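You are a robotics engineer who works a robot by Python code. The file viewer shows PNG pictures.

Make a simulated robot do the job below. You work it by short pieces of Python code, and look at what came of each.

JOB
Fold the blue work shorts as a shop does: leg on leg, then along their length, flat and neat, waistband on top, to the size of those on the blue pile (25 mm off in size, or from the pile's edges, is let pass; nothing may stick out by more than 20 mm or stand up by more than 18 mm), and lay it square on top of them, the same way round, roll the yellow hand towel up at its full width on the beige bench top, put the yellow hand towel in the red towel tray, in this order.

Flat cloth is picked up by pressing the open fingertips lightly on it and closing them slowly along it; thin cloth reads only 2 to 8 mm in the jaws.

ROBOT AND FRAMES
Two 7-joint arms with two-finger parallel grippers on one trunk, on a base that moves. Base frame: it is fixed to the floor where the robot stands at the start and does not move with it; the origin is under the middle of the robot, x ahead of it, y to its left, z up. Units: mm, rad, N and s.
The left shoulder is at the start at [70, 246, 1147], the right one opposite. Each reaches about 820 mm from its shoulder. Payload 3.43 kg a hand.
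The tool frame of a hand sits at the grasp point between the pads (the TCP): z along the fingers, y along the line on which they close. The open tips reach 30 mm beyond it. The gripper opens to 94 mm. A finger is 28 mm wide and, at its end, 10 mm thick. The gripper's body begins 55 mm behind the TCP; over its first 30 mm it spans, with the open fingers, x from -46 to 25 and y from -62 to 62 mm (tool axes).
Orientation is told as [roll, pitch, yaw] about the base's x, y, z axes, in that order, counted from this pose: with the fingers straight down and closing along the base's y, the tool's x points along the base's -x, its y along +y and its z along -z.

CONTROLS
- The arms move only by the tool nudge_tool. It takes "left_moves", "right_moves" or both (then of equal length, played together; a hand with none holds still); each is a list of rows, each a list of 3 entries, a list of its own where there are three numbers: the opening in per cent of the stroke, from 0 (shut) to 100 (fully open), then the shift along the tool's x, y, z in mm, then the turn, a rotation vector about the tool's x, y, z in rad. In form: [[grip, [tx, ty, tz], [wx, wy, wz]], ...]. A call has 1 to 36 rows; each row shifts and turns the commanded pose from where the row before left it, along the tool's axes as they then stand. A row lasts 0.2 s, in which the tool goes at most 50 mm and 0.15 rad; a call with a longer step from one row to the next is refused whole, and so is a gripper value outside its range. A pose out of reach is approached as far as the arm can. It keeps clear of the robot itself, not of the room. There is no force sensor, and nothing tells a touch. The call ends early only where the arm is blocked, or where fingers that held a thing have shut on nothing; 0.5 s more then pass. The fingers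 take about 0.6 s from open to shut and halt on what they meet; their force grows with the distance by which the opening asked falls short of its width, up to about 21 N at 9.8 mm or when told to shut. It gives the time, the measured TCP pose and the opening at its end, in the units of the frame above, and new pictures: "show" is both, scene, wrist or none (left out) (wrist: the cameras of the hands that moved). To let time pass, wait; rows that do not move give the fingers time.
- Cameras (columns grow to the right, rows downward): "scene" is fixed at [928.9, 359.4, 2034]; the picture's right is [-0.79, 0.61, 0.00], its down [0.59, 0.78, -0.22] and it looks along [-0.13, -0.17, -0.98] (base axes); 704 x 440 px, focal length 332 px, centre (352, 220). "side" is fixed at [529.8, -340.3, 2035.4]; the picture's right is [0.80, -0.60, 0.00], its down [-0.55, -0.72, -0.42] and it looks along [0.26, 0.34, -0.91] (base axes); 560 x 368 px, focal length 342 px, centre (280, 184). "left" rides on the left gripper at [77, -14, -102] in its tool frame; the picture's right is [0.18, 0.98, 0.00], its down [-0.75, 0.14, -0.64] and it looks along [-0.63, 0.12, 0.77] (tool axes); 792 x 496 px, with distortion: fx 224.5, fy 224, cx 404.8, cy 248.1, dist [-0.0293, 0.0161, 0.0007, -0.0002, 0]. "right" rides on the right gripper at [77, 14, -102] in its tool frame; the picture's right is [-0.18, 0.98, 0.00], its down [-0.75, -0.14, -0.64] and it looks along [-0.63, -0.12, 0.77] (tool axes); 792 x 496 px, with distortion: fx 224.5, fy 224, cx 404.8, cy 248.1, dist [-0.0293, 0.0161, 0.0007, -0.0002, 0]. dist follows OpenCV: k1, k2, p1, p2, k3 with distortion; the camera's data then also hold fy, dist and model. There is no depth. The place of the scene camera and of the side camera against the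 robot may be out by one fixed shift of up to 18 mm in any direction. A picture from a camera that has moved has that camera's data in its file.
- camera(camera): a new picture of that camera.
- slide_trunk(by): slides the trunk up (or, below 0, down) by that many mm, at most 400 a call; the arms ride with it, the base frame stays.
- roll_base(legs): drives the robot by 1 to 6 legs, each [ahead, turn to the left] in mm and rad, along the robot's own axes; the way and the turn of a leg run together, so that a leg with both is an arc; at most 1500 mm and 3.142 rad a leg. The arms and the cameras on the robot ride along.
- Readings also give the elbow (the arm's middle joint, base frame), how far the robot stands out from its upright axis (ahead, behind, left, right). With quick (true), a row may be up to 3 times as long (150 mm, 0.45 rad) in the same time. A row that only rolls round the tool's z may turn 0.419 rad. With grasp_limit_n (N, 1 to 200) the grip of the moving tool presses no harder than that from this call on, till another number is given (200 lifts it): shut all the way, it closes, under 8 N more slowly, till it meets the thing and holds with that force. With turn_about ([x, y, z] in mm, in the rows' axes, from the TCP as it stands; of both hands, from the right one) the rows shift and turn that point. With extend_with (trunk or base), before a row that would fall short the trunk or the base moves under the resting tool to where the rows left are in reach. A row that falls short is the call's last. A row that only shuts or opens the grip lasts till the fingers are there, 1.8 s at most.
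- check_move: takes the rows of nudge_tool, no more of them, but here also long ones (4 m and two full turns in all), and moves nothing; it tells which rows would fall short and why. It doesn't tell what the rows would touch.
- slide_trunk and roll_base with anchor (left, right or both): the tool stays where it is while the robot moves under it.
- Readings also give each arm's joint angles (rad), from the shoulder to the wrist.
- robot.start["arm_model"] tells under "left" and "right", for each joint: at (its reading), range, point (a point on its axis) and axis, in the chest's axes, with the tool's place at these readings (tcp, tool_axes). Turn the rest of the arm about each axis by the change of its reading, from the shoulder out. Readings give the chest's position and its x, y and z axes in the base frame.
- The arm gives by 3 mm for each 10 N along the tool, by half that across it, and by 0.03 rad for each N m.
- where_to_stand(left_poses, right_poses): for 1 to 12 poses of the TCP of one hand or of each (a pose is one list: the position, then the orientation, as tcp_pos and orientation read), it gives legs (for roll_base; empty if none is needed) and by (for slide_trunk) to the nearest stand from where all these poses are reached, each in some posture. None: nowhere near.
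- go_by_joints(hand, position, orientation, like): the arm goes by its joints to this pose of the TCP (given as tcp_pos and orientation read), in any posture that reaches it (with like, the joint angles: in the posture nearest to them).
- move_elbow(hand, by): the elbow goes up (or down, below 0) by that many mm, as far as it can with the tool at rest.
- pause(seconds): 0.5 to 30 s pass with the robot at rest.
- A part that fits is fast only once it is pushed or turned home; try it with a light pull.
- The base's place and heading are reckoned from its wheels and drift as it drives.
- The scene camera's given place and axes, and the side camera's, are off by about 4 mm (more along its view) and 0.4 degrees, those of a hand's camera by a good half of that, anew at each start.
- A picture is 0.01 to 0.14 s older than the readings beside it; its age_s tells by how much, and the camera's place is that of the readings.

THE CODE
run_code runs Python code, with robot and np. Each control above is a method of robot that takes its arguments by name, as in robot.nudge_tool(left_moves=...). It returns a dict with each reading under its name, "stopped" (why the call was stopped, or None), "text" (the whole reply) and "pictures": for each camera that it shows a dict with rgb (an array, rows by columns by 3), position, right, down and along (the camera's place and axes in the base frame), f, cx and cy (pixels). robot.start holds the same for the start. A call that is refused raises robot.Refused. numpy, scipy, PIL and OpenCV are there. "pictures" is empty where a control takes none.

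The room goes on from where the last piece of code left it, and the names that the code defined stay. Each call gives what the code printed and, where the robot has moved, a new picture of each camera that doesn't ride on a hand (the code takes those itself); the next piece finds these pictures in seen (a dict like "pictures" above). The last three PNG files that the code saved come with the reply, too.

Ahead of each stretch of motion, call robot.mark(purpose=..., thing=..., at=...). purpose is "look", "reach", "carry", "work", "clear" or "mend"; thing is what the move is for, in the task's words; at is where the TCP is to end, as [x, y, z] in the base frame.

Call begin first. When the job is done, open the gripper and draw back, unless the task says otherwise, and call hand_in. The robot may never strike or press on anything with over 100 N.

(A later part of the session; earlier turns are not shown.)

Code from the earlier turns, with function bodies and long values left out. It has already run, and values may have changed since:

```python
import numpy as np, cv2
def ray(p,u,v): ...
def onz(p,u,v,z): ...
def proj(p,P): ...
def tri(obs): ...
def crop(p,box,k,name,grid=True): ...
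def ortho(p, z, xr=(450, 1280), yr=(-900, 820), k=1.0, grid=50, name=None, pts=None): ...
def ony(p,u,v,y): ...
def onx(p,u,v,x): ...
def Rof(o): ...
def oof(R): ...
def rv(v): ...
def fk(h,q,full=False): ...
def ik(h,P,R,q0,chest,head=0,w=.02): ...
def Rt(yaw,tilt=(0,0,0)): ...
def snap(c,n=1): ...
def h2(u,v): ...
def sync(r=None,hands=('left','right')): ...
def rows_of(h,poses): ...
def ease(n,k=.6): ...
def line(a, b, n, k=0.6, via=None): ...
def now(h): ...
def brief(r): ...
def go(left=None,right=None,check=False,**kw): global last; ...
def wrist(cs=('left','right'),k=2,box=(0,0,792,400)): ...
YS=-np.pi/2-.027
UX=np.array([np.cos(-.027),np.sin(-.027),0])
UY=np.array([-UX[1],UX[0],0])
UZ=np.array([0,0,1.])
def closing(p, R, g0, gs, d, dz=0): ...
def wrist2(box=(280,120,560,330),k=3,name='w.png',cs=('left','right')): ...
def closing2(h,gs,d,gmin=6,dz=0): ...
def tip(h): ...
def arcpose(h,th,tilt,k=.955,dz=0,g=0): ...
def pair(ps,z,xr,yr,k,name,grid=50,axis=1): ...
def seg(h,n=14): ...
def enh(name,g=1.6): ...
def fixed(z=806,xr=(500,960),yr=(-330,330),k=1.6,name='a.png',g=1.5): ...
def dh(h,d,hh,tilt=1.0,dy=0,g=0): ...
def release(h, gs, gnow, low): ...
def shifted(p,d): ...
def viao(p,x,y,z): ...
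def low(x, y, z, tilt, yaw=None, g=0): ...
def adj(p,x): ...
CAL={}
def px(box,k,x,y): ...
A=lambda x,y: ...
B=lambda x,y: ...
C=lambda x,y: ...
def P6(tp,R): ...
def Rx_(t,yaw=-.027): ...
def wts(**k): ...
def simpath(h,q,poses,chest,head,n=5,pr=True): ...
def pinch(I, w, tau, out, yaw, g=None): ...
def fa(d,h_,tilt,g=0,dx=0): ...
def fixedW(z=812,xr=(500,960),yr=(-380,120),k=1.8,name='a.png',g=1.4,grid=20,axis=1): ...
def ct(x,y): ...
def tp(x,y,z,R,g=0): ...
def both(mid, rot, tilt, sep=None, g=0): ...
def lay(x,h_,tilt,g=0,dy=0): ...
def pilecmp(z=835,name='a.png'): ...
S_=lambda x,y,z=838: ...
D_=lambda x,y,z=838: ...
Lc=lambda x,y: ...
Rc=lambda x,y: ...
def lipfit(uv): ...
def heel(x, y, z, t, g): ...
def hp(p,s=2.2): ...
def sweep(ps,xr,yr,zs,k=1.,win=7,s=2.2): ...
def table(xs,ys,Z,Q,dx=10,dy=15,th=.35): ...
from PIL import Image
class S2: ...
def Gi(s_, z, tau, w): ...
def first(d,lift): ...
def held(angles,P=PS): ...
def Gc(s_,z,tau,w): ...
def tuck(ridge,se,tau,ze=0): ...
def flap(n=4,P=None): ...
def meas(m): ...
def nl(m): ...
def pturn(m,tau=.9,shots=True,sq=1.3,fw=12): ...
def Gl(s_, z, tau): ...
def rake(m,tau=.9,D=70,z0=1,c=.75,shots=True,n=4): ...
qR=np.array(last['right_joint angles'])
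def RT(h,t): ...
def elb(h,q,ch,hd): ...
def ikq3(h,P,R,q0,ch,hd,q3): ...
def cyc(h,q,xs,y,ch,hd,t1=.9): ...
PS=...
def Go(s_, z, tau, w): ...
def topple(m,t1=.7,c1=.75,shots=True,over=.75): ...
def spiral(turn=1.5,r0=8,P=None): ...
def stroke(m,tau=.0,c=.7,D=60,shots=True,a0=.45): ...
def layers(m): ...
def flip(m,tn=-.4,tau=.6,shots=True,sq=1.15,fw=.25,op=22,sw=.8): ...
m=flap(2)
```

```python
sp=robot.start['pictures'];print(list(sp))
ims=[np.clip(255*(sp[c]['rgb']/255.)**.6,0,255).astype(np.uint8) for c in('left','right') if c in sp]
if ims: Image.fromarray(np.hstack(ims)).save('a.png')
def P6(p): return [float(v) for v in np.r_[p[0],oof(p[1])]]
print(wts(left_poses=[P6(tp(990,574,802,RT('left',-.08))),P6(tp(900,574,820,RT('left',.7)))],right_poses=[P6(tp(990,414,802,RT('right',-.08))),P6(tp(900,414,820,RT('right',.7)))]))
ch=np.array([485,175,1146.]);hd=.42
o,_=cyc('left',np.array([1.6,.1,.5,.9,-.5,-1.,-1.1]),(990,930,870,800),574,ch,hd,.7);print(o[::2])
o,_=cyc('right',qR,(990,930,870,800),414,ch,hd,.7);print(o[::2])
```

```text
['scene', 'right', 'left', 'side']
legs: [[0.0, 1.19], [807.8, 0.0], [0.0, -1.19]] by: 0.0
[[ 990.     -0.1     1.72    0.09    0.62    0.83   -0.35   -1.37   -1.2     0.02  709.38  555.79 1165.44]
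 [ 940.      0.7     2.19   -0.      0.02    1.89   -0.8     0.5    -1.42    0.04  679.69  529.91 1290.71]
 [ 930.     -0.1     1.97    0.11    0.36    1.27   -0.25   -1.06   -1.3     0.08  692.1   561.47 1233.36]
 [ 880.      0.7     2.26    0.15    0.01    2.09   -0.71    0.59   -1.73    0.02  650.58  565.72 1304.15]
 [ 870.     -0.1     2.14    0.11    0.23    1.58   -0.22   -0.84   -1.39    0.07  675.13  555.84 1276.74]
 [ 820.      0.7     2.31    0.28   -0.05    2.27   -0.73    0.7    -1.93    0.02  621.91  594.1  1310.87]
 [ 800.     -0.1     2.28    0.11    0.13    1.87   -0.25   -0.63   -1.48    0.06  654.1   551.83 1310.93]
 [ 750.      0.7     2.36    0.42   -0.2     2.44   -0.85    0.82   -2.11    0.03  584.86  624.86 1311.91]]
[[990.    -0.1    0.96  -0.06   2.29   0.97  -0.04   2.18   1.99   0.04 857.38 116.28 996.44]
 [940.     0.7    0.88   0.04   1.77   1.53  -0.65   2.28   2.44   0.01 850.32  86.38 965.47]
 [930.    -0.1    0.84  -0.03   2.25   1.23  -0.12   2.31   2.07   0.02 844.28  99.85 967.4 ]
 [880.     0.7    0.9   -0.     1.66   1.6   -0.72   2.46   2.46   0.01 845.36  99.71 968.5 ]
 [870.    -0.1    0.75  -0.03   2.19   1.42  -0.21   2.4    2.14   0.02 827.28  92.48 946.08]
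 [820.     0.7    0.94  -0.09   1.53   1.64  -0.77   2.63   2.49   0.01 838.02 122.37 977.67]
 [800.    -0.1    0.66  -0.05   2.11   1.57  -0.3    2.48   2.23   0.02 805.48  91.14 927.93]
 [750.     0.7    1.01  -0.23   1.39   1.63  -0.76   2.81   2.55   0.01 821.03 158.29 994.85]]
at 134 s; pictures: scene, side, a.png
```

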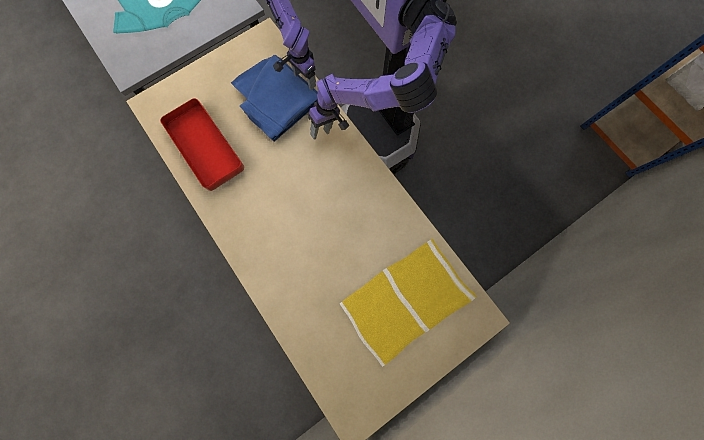

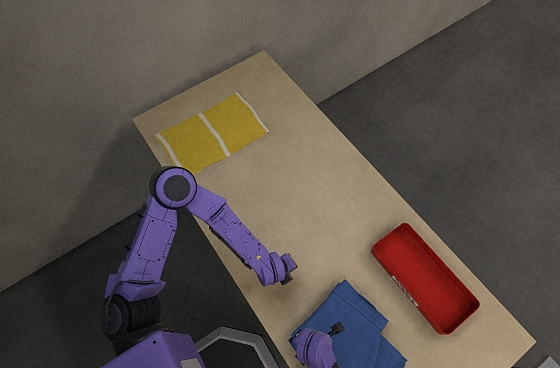

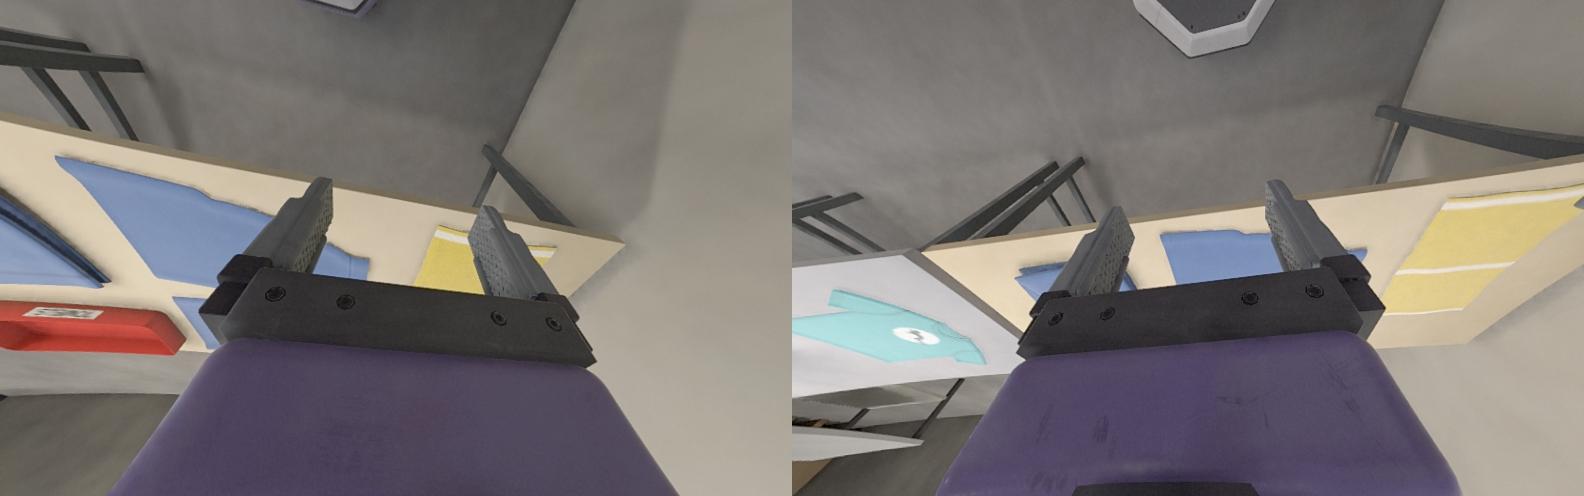

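```python
YR=YS
for b in((485,175,.42,1146),(480,220,.35,1146),(470,240,.35,1200)):
  ch=np.array([b[0],b[1],b[3]],float);hd=b[2];print(b)
  for q0 in([1.4,.2,1.3,1.,.9,1.5,-.9],[.96,.5,1.8,1.3,.33,2.,-1]):
    o,_=cyc('right',np.array(q0),(990,900,800),412,ch,hd,.7);print(o[::2])
  o,_=cyc('left',np.array([1.6,.1,.5,.9,-.5,-1.,-1.1]),(990,900,800),576,ch,hd,.7);print(o[::2])
```

```text
(485, 175, 0.42, 1146)
[[ 990.     -0.1     1.39    0.08    1.47    0.98    1.08    1.67   -0.73    0.    907.76   99.82 1089.95]
 [ 940.      0.7     1.55   -0.04    1.11    1.54    0.39    1.8     0.07    0.01  896.6   130.77 1127.79]
 [ 900.     -0.1     1.34    0.15    1.5     1.34    0.96    1.69   -0.44    0.03  913.09   80.69 1077.99]
 [ 850.      0.7     1.56   -0.18    1.11    1.63    0.37    1.96    0.17    0.01  872.92  163.95 1129.09]
 [ 800.     -0.1     1.27    0.12    1.51    1.58    0.83    1.74   -0.18    0.02  904.45   88.31 1059.43]
 [ 750.      0.7     1.53   -0.39    1.12    1.64    0.37    2.13    0.26    0.02  828.56  206.62 1123.18]]
[[ 990.     -0.1     1.11    0.04    1.97    0.98    0.43    1.99   -0.94    0.02  885.55  100.41 1027.8 ]
 [ 940.      0.7     1.16    0.07    1.5     1.54   -0.23    2.14   -0.38    0.01  888.04   95.92 1028.26]
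 [ 900.     -0.1     0.99    0.1     1.94    1.34    0.32    2.1    -0.74    0.02  877.73   79.48  996.78]
 [ 850.      0.7     1.19   -0.06    1.38    1.63   -0.27    2.35   -0.29    0.01  872.56  128.12 1034.53]
 [ 800.     -0.1     0.89    0.07    1.89    1.58    0.2     2.19   -0.55    0.02  856.92   81.42  970.11]
 [ 750.      0.7     1.21   -0.27    1.28    1.64   -0.27    2.54   -0.19    0.01  835.62  176.89 1043.06]]
[[ 990.     -0.1     1.72    0.1     0.62    0.83   -0.35   -1.37   -1.21    0.02  709.17  556.31 1164.82]
 [ 940.      0.7     2.19    0.01    0.02    1.89   -0.81    0.5    -1.42    0.04  678.66  532.62 1290.42]
 [ 900.     -0.1     2.05    0.15    0.33    1.43   -0.3    -0.97   -1.3     0.07  679.66  568.86 1253.35]
 [ 850.      0.7     2.28    0.18   -0.03    2.18   -0.75    0.67   -1.78    0.02  641.96  571.94 1309.33]
 [ 800.     -0.1     2.27    0.15    0.15    1.87   -0.32   -0.65   -1.43    0.05  649.73  561.45 1308.82]
 [ 750.      0.7     2.36    0.39   -0.21    2.43   -0.87    0.84   -2.07    0.03  591.92  618.44 1313.43]]
(480, 220, 0.35, 1146)
[[ 990.     -0.1     1.39    0.13    1.46    1.08    1.08    1.66   -0.75    0.    901.46  102.33 1091.44]
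 [ 940.      0.7     1.56    0.02    1.11    1.65    0.33    1.8     0.07    0.01  895.41  130.86 1128.76]
 [ 900.     -0.1     1.34    0.2     1.49    1.44    0.95    1.69   -0.47    0.03  904.68   81.08 1078.3 ]
 [ 850.      0.7     1.56   -0.12    1.1     1.77    0.31    1.98    0.18    0.01  876.42  166.66 1129.74]
 [ 800.     -0.1     1.27    0.18    1.5     1.69    0.82    1.75   -0.21    0.02  897.42   86.42 1057.96]
 [ 750.      0.7     1.55   -0.34    1.1     1.8     0.32    2.14    0.29    0.01  835.94  217.38 1126.87]]
[[ 990.     -0.1     1.1     0.09    1.95    1.08    0.43    2.01   -0.97    0.02  877.76  103.63 1023.41]
 [ 940.      0.7     1.14    0.14    1.49    1.65   -0.26    2.14   -0.4     0.01  881.43   93.5  1023.77]
 [ 900.     -0.1     0.98    0.15    1.93    1.44    0.33    2.12   -0.78    0.02  867.76   81.27  992.87]
 [ 850.      0.7     1.18    0.02    1.37    1.77   -0.32    2.37   -0.31    0.01  871.64  126.95 1030.96]
 [ 800.     -0.1     0.87    0.13    1.87    1.69    0.2     2.22   -0.59    0.02  847.51   81.33  965.31]
 [ 750.      0.7     1.22   -0.21    1.25    1.8    -0.32    2.58   -0.21    0.01  841.88  182.62 1041.62]]
[[ 990.     -0.1     1.81    0.14    0.58    1.02   -0.37   -1.27   -1.11    0.01  722.44  596.06 1189.69]
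 [ 940.      0.7     2.23   -0.17   -0.04    2.     -0.71    0.63   -1.36    0.03  707.46  513.19 1296.58]
 [ 900.     -0.1     2.11    0.13    0.3     1.55   -0.29   -0.88   -1.24    0.07  697.56  591.3  1270.23]
 [ 850.      0.7     2.29    0.     -0.04    2.29   -0.66    0.83   -1.74    0.03  683.6   558.45 1314.47]
 [ 800.     -0.1     2.32    0.09    0.14    1.98   -0.29   -0.56   -1.37    0.05  670.88  576.53 1320.78]
 [ 750.      0.7     2.3     0.27   -0.2     2.5    -0.89    1.01   -2.02   11.1   645.17  631.85 1308.51]]
(470, 240, 0.35, 1200)
[[ 990.     -0.1     1.3     0.15    1.44    1.02    1.06    1.57   -0.77    0.    886.86  115.59 1118.67]
 [ 940.      0.7     1.43    0.07    1.07    1.61    0.23    1.73    0.11    0.01  886.13  136.91 1145.11]
 [ 900.     -0.1     1.25    0.24    1.46    1.4     0.91    1.6    -0.48    0.03  889.6    88.1  1105.4 ]
 [ 850.      0.7     1.42   -0.06    1.04    1.73    0.17    1.93    0.2     0.01  869.92  170.06 1142.03]
 [ 800.     -0.1     1.17    0.23    1.46    1.66    0.75    1.66   -0.23    0.03  881.48   87.21 1084.45]
 [ 750.      0.7     1.39   -0.28    1.      1.77    0.17    2.12    0.31    0.01  832.69  220.68 1136.03]]
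[[ 990.     -0.1     1.01    0.11    1.95    1.02    0.43    1.89   -0.99    0.02  858.86  114.57 1055.35]
 [ 940.      0.7     1.      0.19    1.51    1.61   -0.34    2.02   -0.37    0.01  856.86   90.96 1041.31]
 [ 900.     -0.1     0.88    0.19    1.93    1.4     0.31    2.     -0.79    0.02  845.45   84.51 1023.47]
 [ 850.      0.7     1.01    0.1     1.37    1.73   -0.44    2.26   -0.3     0.01  848.75  117.05 1041.15]
 [ 800.     -0.1     0.75    0.19    1.88    1.66    0.16    2.1    -0.62    0.02  821.75   76.71  995.  ]
 [ 750.      0.7     1.04   -0.1     1.21    1.77   -0.49    2.5    -0.22    0.01  826.26  169.32 1046.87]]
[[ 990.     -0.1     1.64    0.05    0.59    0.84   -0.39   -1.25   -1.13    0.01  725.39  592.89 1195.01]
 [ 940.      0.7     2.04   -0.29   -0.06    1.87   -0.61    0.7    -1.38    0.03  724.14  509.81 1300.18]
 [ 900.     -0.1     1.96    0.04    0.29    1.44   -0.28   -0.81   -1.24    0.07  712.28  594.13 1282.55]
 [ 850.      0.7     2.08   -0.13   -0.03    2.16   -0.59    0.94   -1.73    0.02  712.96  550.6  1314.76]
 [ 800.     -0.1     2.14   -0.      0.14    1.87   -0.27   -0.46   -1.37    0.06  696.42  579.66 1332.3 ]
 [ 750.      0.7     2.03    0.     -0.09    2.41   -0.73    1.27   -2.01    0.03  706.65  591.52 1301.17]]
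at 134 s; pictures: none, as the robot has not moved
```

```python
robot.mark(purpose="reach",thing="yellow hand towel",at=[990,576,850])
r=robot.move_elbow(hand='left',by=78);last=r;brief(r);print(r['left_elbow'],r['stands out'])
if r['stands out'][2]<=430:
    r=robot.roll_base(legs=[[220,1.644],[226,0],[242,-1.211]]);last=r;sync();print(r['text'])
```

```text
t 135.2 stopped None base [215.9, -326.7, -0.073]
  left [671.4, -170.5, 943.6] [0.302, 0.023, -1.641] w 46.3 q [2.321, 0.309, 0.328, 2.18, -1.719, -0.543, 0.318] meas-cmd [ 0.27 -0.5  -0.06]
  right [590.0, -390.3, 935.0] [0.003, 0.002, -3.012] w 73.2 q [0.962, 0.499, 1.791, 1.991, 0.332, 2.098, 0.483] meas-cmd [ 0.  -0.3 -1. ]
[532.0, -24.0, 1416.0] [480.0, 270.0, 390.0, 420.0]
time_s: 144.2
left_tcp_pos: [849.7, 566.4, 943.6]
left_orientation: [0.302, 0.023, -1.201]
left_width: 46.3
left_joint angles: [2.321, 0.311, 0.326, 2.18, -1.717, -0.543, 0.314]
left_elbow: [661.0, 640.0, 1416.0]
right_tcp_pos: [870.1, 333.1, 935.0]
right_orientation: [0.002, 0.0, -2.573]
right_width: 73.2
right_joint angles: [0.963, 0.497, 1.791, 1.988, 0.335, 2.096, 0.483]
right_elbow: [909.0, 1.0, 1099.0]
trunk travel left (down, up): [-826.0, 14.0]
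robot x, y, heading: [507.0, 232.7, 0.372]
stands out: [480.0, 270.0, 390.0, 420.0]
chest position: [506.2, 229.9, 1246.3]
chest axes: [[0.9326, 0.361, -0.0004], [-0.361, 0.9326, 0.0004], [0.0005, -0.0002, 1.0]]
cut short: leg 1
at 144 s; pictures: scene, side
```

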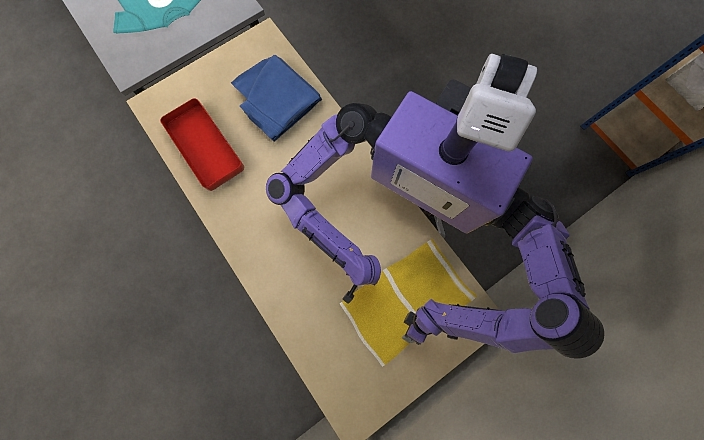

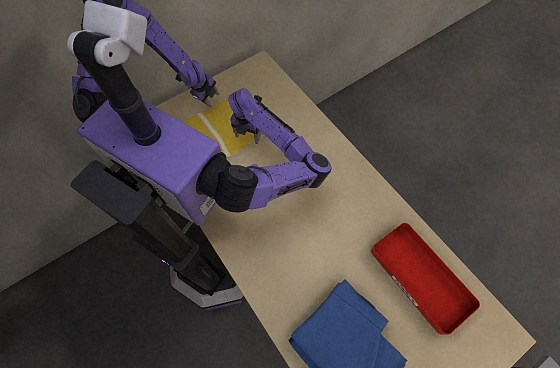

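```python
print(r['stopped'])
Wp={c:snap(c,6) for c in('left','right')}
Image.fromarray(np.hstack([Wp[c]['rgb'] for c in Wp])).save('a.png')
F={c:adj(snap(c,6),CAL[c]) for c in('scene',)}
pair([Wp['left'],Wp['right'],F['scene']],802,(740,1080),(300,700),1.5,'b.png',grid=20)
```

```text
None
at 144 s; pictures: a.png, b.png
```

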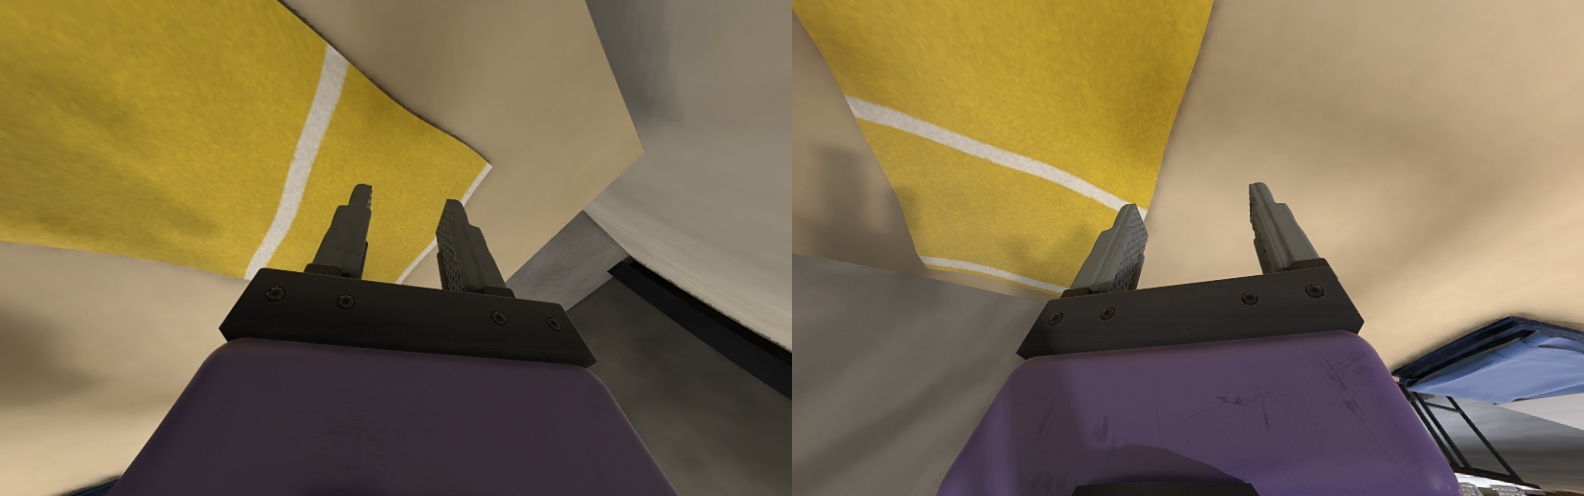

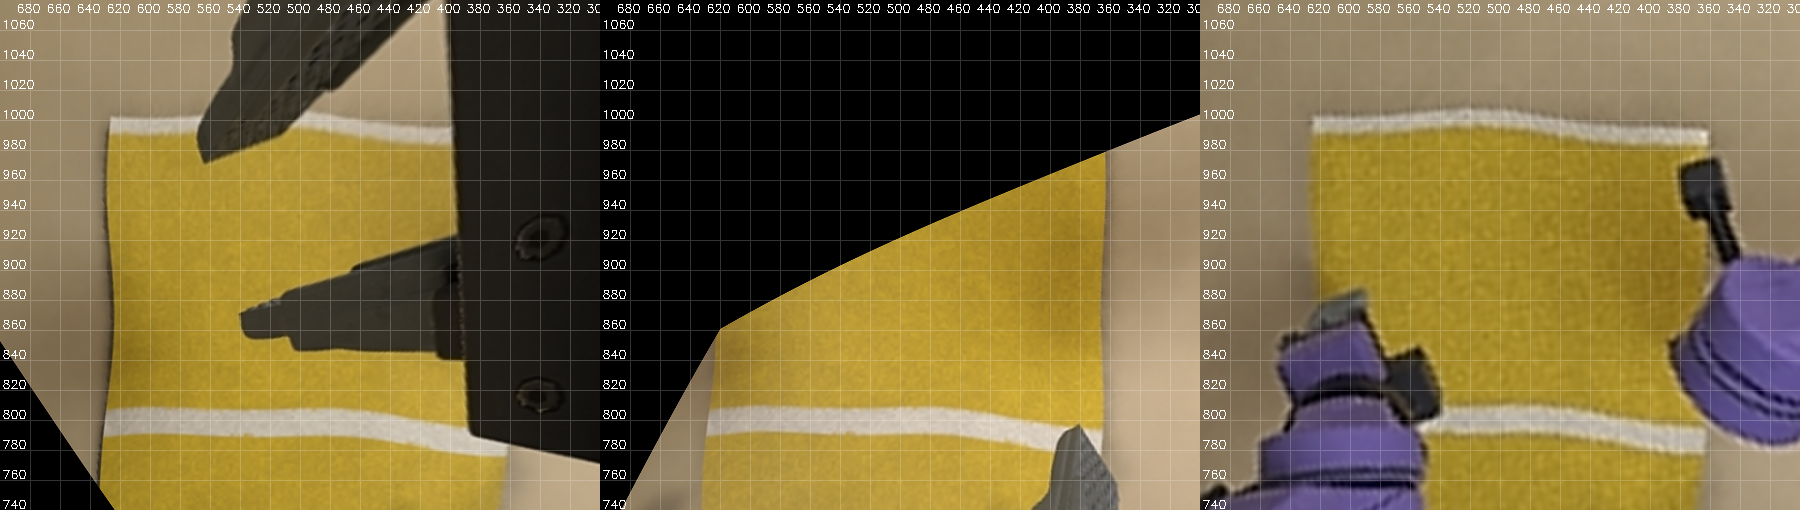

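```python
YH={'left':577.,'right':412.};EX={'left':1002.,'right':996.}
def HP(h,xi,z,tau,w,y=None,g=None):
    # pose from the pad tip of the near (leading) finger; tau>0: wrist leans toward the robot
    y=YH[h]+(xi-EX[h])*UX[1]/UX[0] if y is None else y
    R=Rt(YS,-tau*UY);c=np.cos(tau)*UX+np.sin(tau)*UZ;t=np.array([xi,y,z])+c*w/2
    return (t-30*R[:,2],R,w/.94 if g is None else g)
D0=36;W0=46
P={h:line(now(h),HP(h,EX[h]-D0,814,-.025,W0),9,k=.6,via=[HP(h,EX[h]-D0-25,890,0,W0)[0]]) for h in YH}
print(P['left'][-1][0],P['left'][-1][1])
r=go(P['left'],P['right'],check=True)
```

```text
[989.73 577.33 843.42] [[ 0.03  1.   -0.02]
 [ 1.   -0.03  0.  ]
 [-0.   -0.02 -1.  ]]
left_moves 9 max step 26.6 0.076
right_moves 9 max step 26.0 0.145
every row is in reach
at 144 s; pictures: scene, side
```

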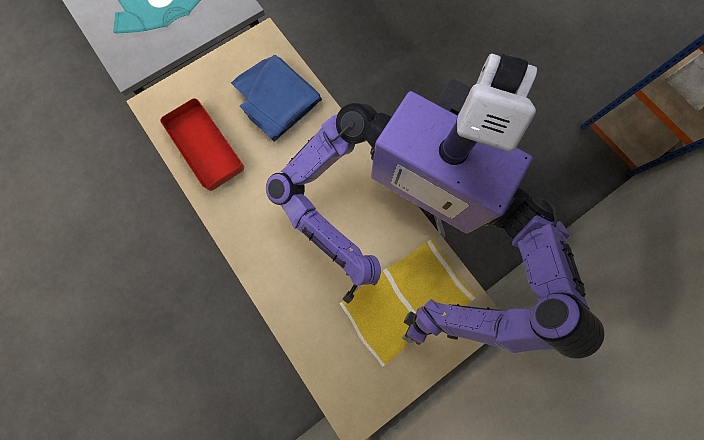

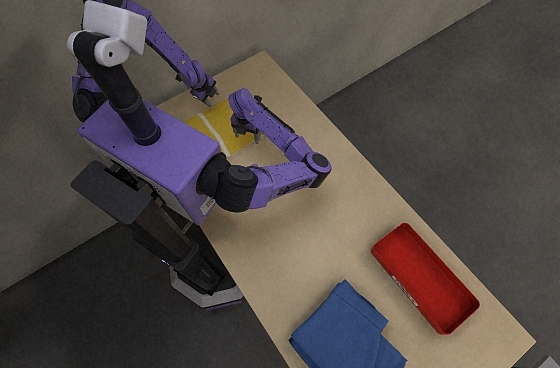

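```python
robot.mark(purpose="reach",thing="yellow hand towel",at=[990,577,831])
r=go(P['left'],P['right']);print(r['left_elbow'],r['right_elbow'])
Wp=wrist2(box=(200,0,620,330),k=2,name='a.png')
pair([Wp['left'],Wp['right']],802,(900,1060),(340,660),2.5,'b.png',grid=20)
```

```text
t 146.6 stopped None base [507.0, 232.7, 0.37]
  left [989.1, 576.9, 843.5] [-0.026, 0.002, -1.601] w 46.3 q [1.625, 0.223, 0.714, 1.114, -0.766, -1.044, -1.023] meas-cmd [-0.63 -0.43  0.08]
  right [983.4, 412.3, 843.7] [-0.023, 0.0, -1.6] w 46.3 q [1.061, 0.185, 1.667, 1.197, 0.62, 1.67, -0.649] meas-cmd [-0.33 -0.03  0.28]
[734.0, 631.0, 1239.0] [906.0, 95.0, 1107.0]
at 147 s; pictures: scene, side, a.png, b.png
```

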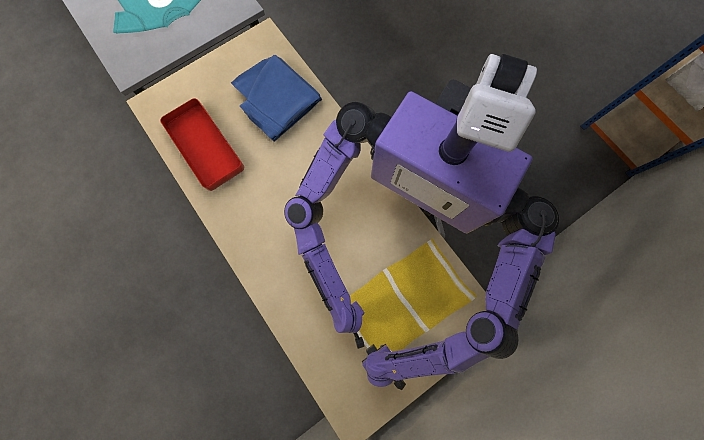

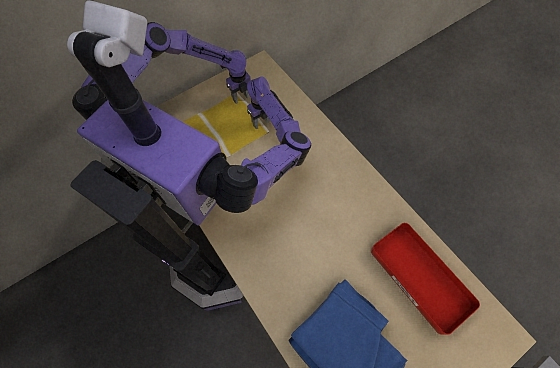

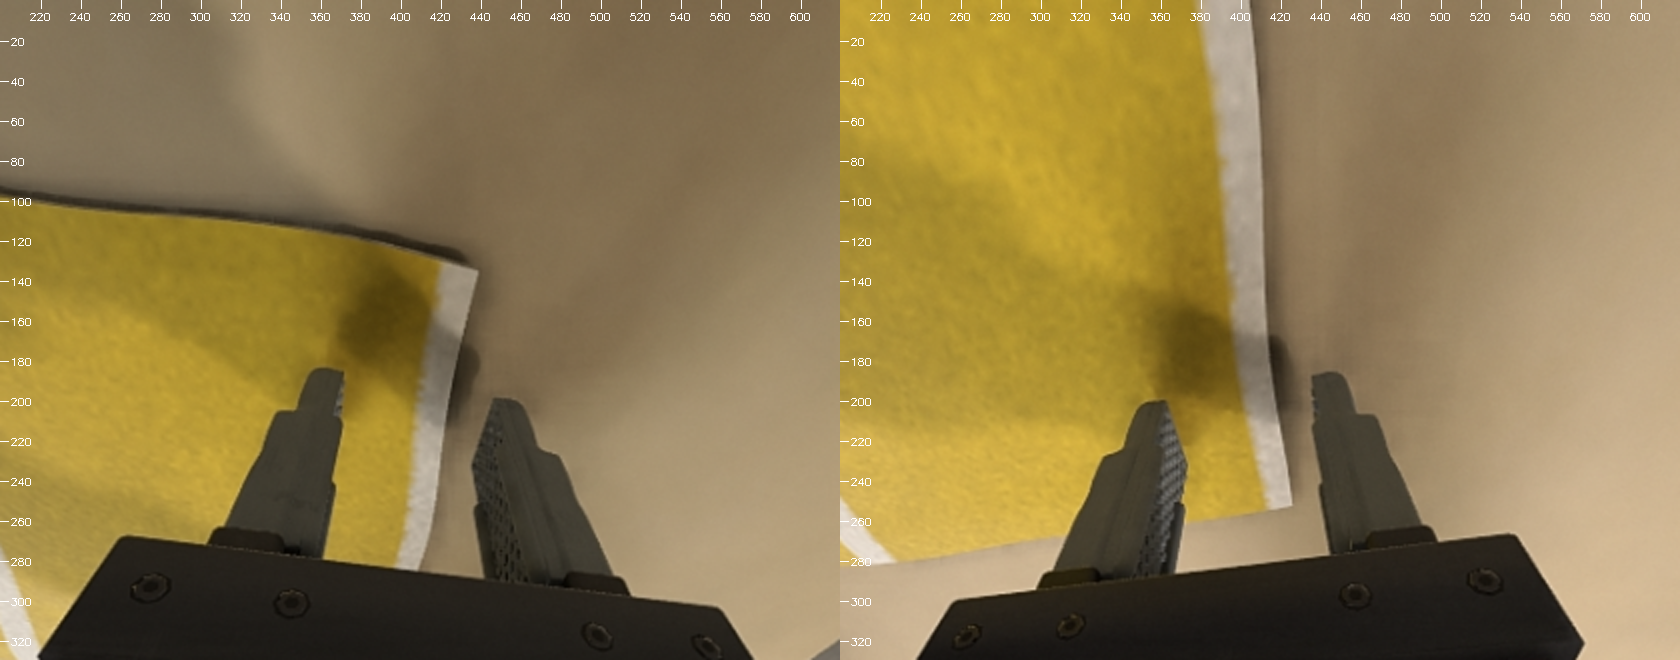

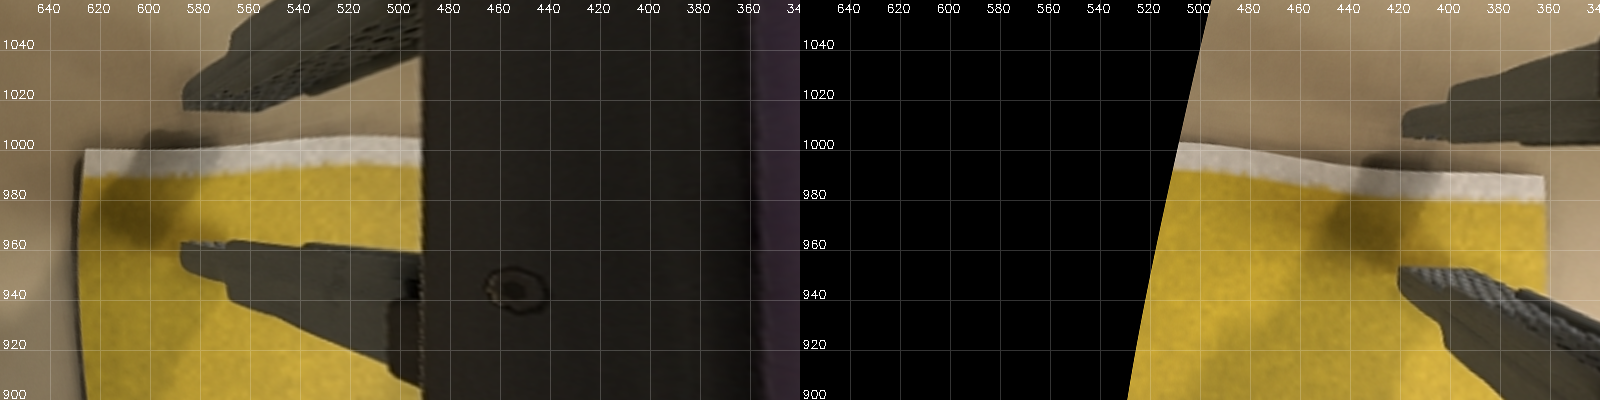

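```python
EX={'left':1001.,'right':992.}
def tips(r=None):
    r=r or last
    for h in('left','right'):
        R=Rof(r[h+'_orientation']);t=np.array(r[h+'_tcp_pos'])+30*R[:,2];w=r[h+'_width'];c=R[:,1]*np.sign(R[0,1])
        print('  ',h,'near tip',(t-c*w/2).round(1),'far tip',(t+c*w/2).round(1),'w',w,'elbow',r[h+'_elbow'])
P={h:[HP(h,EX[h]-D0,806,-.04,W0),HP(h,EX[h]-D0,801,-.045,W0)] for h in YH}
r=go(P['left'],P['right']);tips()
Wp=wrist2(box=(280,100,520,290),k=3.5,name='a.png')
```

```text
t 147.5 stopped None base [507.0, 232.7, 0.37]
  left [989.1, 576.4, 832.0] [-0.045, 0.003, -1.602] w 46.3 q [1.583, 0.197, 0.716, 1.051, -0.745, -1.065, -1.042] meas-cmd [-0.22 -0.92  2.07]
  right [979.8, 412.2, 832.1] [-0.045, 0.0, -1.6] w 46.1 q [1.04, 0.171, 1.67, 1.161, 0.637, 1.648, -0.665] meas-cmd [-0.52 -0.12  2.17]
   left near tip [964.6 577.3 803.1] far tip [1010.9  575.8  801. ] w 46.3 elbow [737.0, 624.0, 1227.0]
   right near tip [955.4 412.9 803.2] far tip [1001.5  411.6  801.1] w 46.1 elbow [902.0, 97.9, 1102.0]
at 148 s; pictures: scene, side, a.png
```

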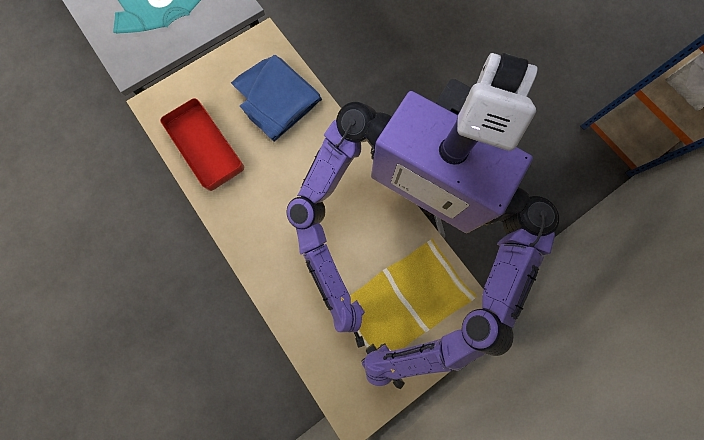

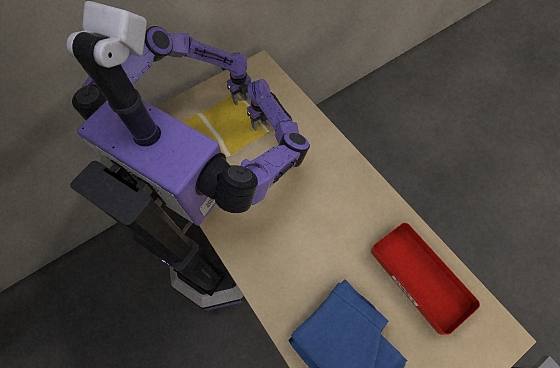

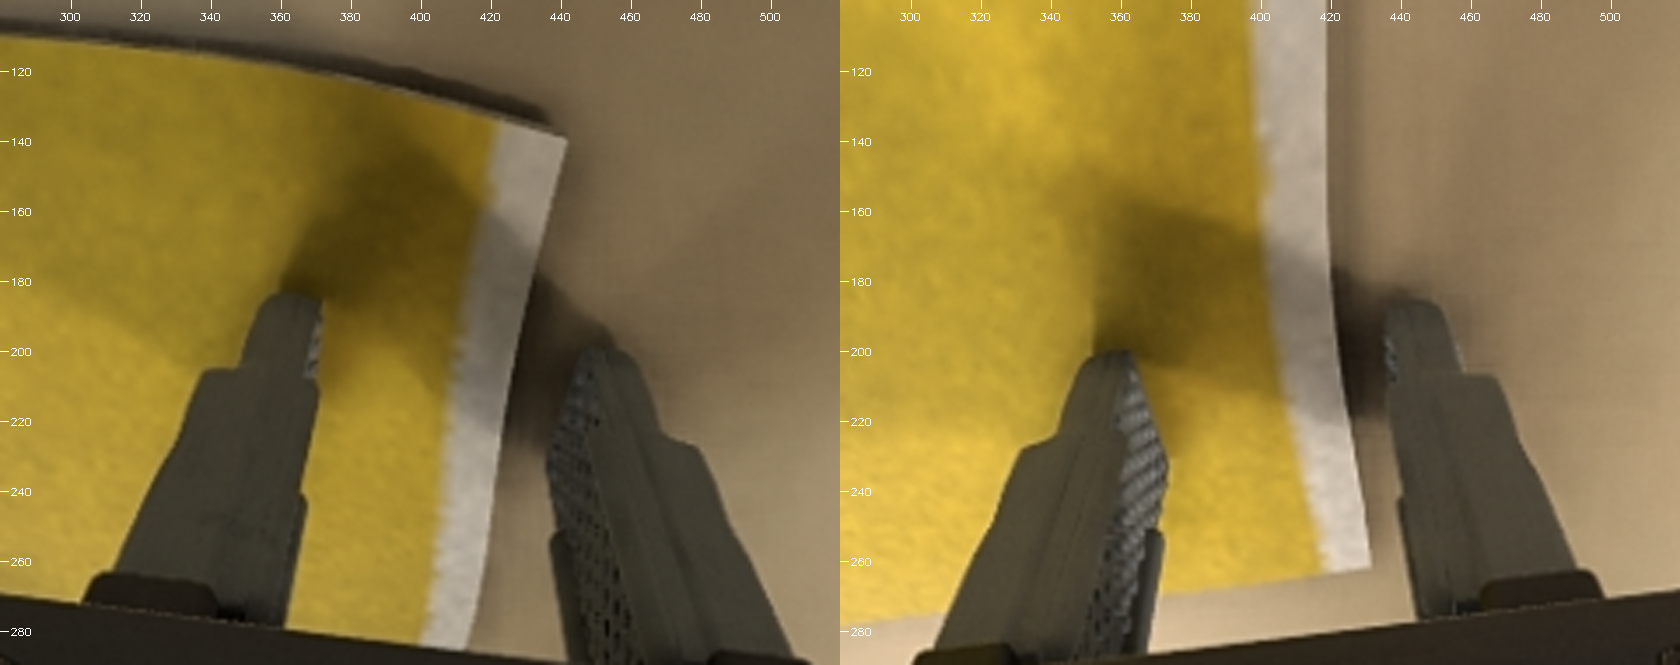

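```python
robot.mark(purpose="work",thing="yellow hand towel",at=[972,577,831])
P={h:[HP(h,EX[h]-D0,801.3,-min(.08,1.7/w),w) for w in(40,34,28,22,16)] for h in YH}
r=go(P['left'],P['right']);tips()
Wp=wrist2(box=(280,60,520,290),k=3.5,name='a.png')
```

```text
t 149.0 stopped None base [507.0, 232.7, 0.37]
  left [975.5, 576.9, 832.3] [-0.072, 0.002, -1.595] w 16.3 q [1.597, 0.23, 0.724, 1.108, -0.764, -1.084, -1.005] meas-cmd [ 0.13 -0.79  1.74]
  right [965.9, 413.0, 832.3] [-0.08, 0.0, -1.597] w 16.3 q [1.035, 0.176, 1.67, 1.189, 0.656, 1.665, -0.66] meas-cmd [-0.47  0.31  1.74]
   left near tip [965.2 577.2 803. ] far tip [981.5 576.8 801.8] w 16.3 elbow [733.0, 632.0, 1230.0]
   right near tip [955.4 413.3 803. ] far tip [971.6 412.8 801.7] w 16.3 elbow [902.0, 96.0, 1099.0]
at 149 s; pictures: scene, side, a.png
```

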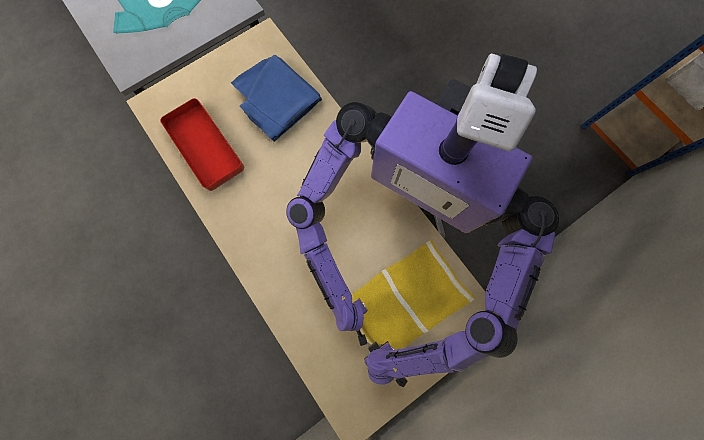

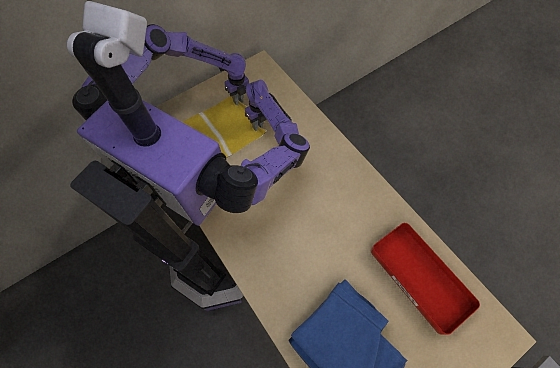

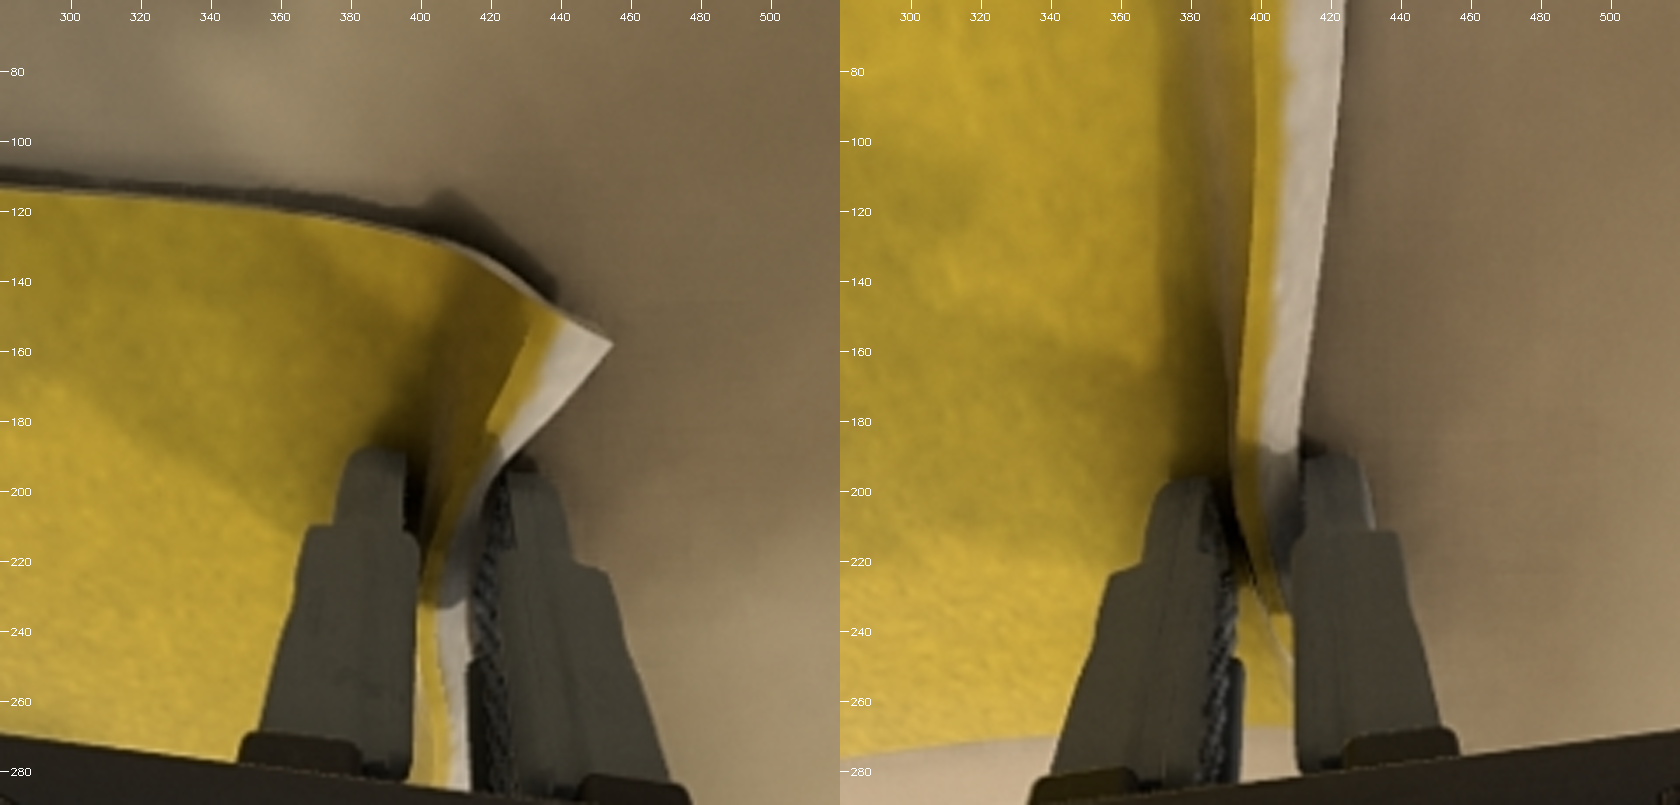

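```python
def keyed(h,keys,ns,k=0):
    # smooth path through keys (xi,z,tau,w,g); ns rows between keys
    from scipy.interpolate import PchipInterpolator as PI
    K=np.array(keys,float);t=np.r_[0,np.cumsum(ns)];f=PI(t,K,axis=0)
    return [HP(h,*f(i)[:4],g=float(np.clip(f(i)[4],0,100))) for i in range(1,t[-1]+1)]
P={}
for h in YH:
    x=EX[h]-D0
    P[h]=[HP(h,x,801.5,-.08,10),HP(h,x,801.8,-.06,5,g=0),HP(h,x,802.3,-.04,5,g=0)]+keyed(h,[(x,802.3,-.04,5,0),(x-12,816,.28,5,0),(x-30,811,.62,5,0)],[3,3])
r=go(P['left'],P['right'],check=True)
```

```text
left_moves 9 max step 11.0 0.116
right_moves 9 max step 11.0 0.116
every row is in reach
at 149 s; pictures: scene, side
```

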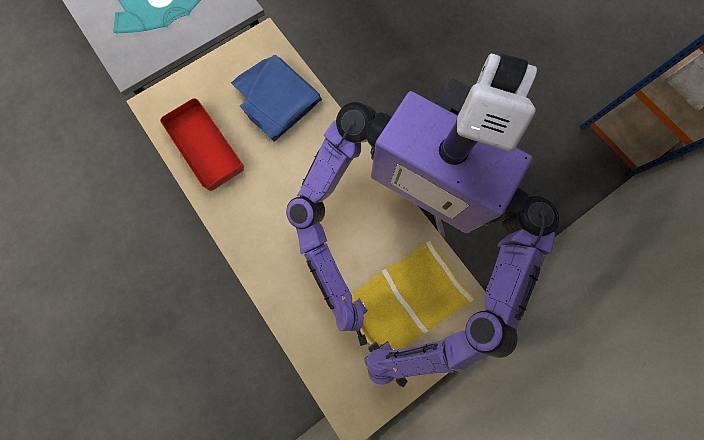

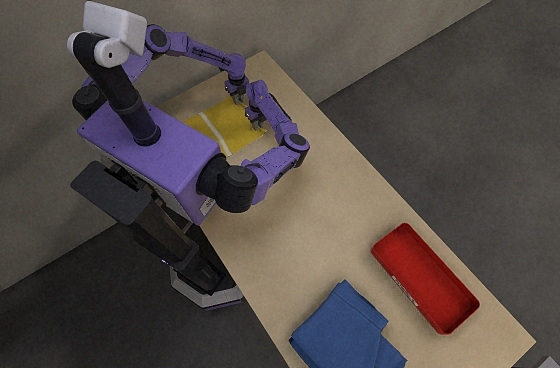

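```python
robot.mark(purpose="work",thing="yellow hand towel",at=[920,578,837])
r=go(P['left'][:7],P['right'][:7]);tips()
Wp=wrist2(box=(280,60,520,290),k=3.5,name='a.png')
if r['left_elbow'][1]<700 and not r['stopped']:
    r=go(P['left'][7:],P['right'][7:]);tips()
    Wp=wrist2(box=(280,60,520,290),k=3.5,name='b.png')
```

```text
t 151.2 stopped None base [507.0, 232.7, 0.37]
  left [938.4, 578.4, 844.2] [0.389, 0.0, -1.597] w 4.8 q [1.874, 0.333, 0.417, 1.707, -1.979, -0.34, -0.11] meas-cmd [-0.23 -0.28 -0.25]
  right [929.1, 413.6, 844.2] [0.389, 0.005, -1.602] w 4.6 q [1.084, 0.185, 1.436, 1.532, 0.168, 1.756, -0.213] meas-cmd [-0.53 -0.08 -0.25]
   left near tip [947.6 578.2 815.5] far tip [952.  578.  817.4] w 4.8 elbow [706.0, 662.0, 1304.0]
   right near tip [938.3 413.5 815.6] far tip [942.6 413.3 817.3] w 4.6 elbow [906.0, 95.0, 1108.0]
t 153.0 stopped None base [507.0, 232.7, 0.37]
  left [918.5, 579.8, 836.8] [0.616, -0.002, -1.6] w 4.8 q [1.634, 0.71, 0.698, 1.845, -2.63, -0.607, 0.215] meas-cmd [-1.11  0.6  -0.07]
  right [909.7, 414.5, 837.0] [0.618, 0.0, -1.6] w 4.6 q [1.117, 0.093, 1.264, 1.552, -0.051, 1.873, -0.058] meas-cmd [-0.91  0.3   0.13]
   left near tip [933.9 579.3 810.9] far tip [937.8 579.2 813.7] w 4.8 elbow [636.0, 732.0, 1239.0]
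   right near tip [925.2 414.  811.2] far tip [928.9 413.9 813.9] w 4.6 elbow [899.0, 120.0, 1111.0]
at 153 s; pictures: scene, side, a.png, b.png
```

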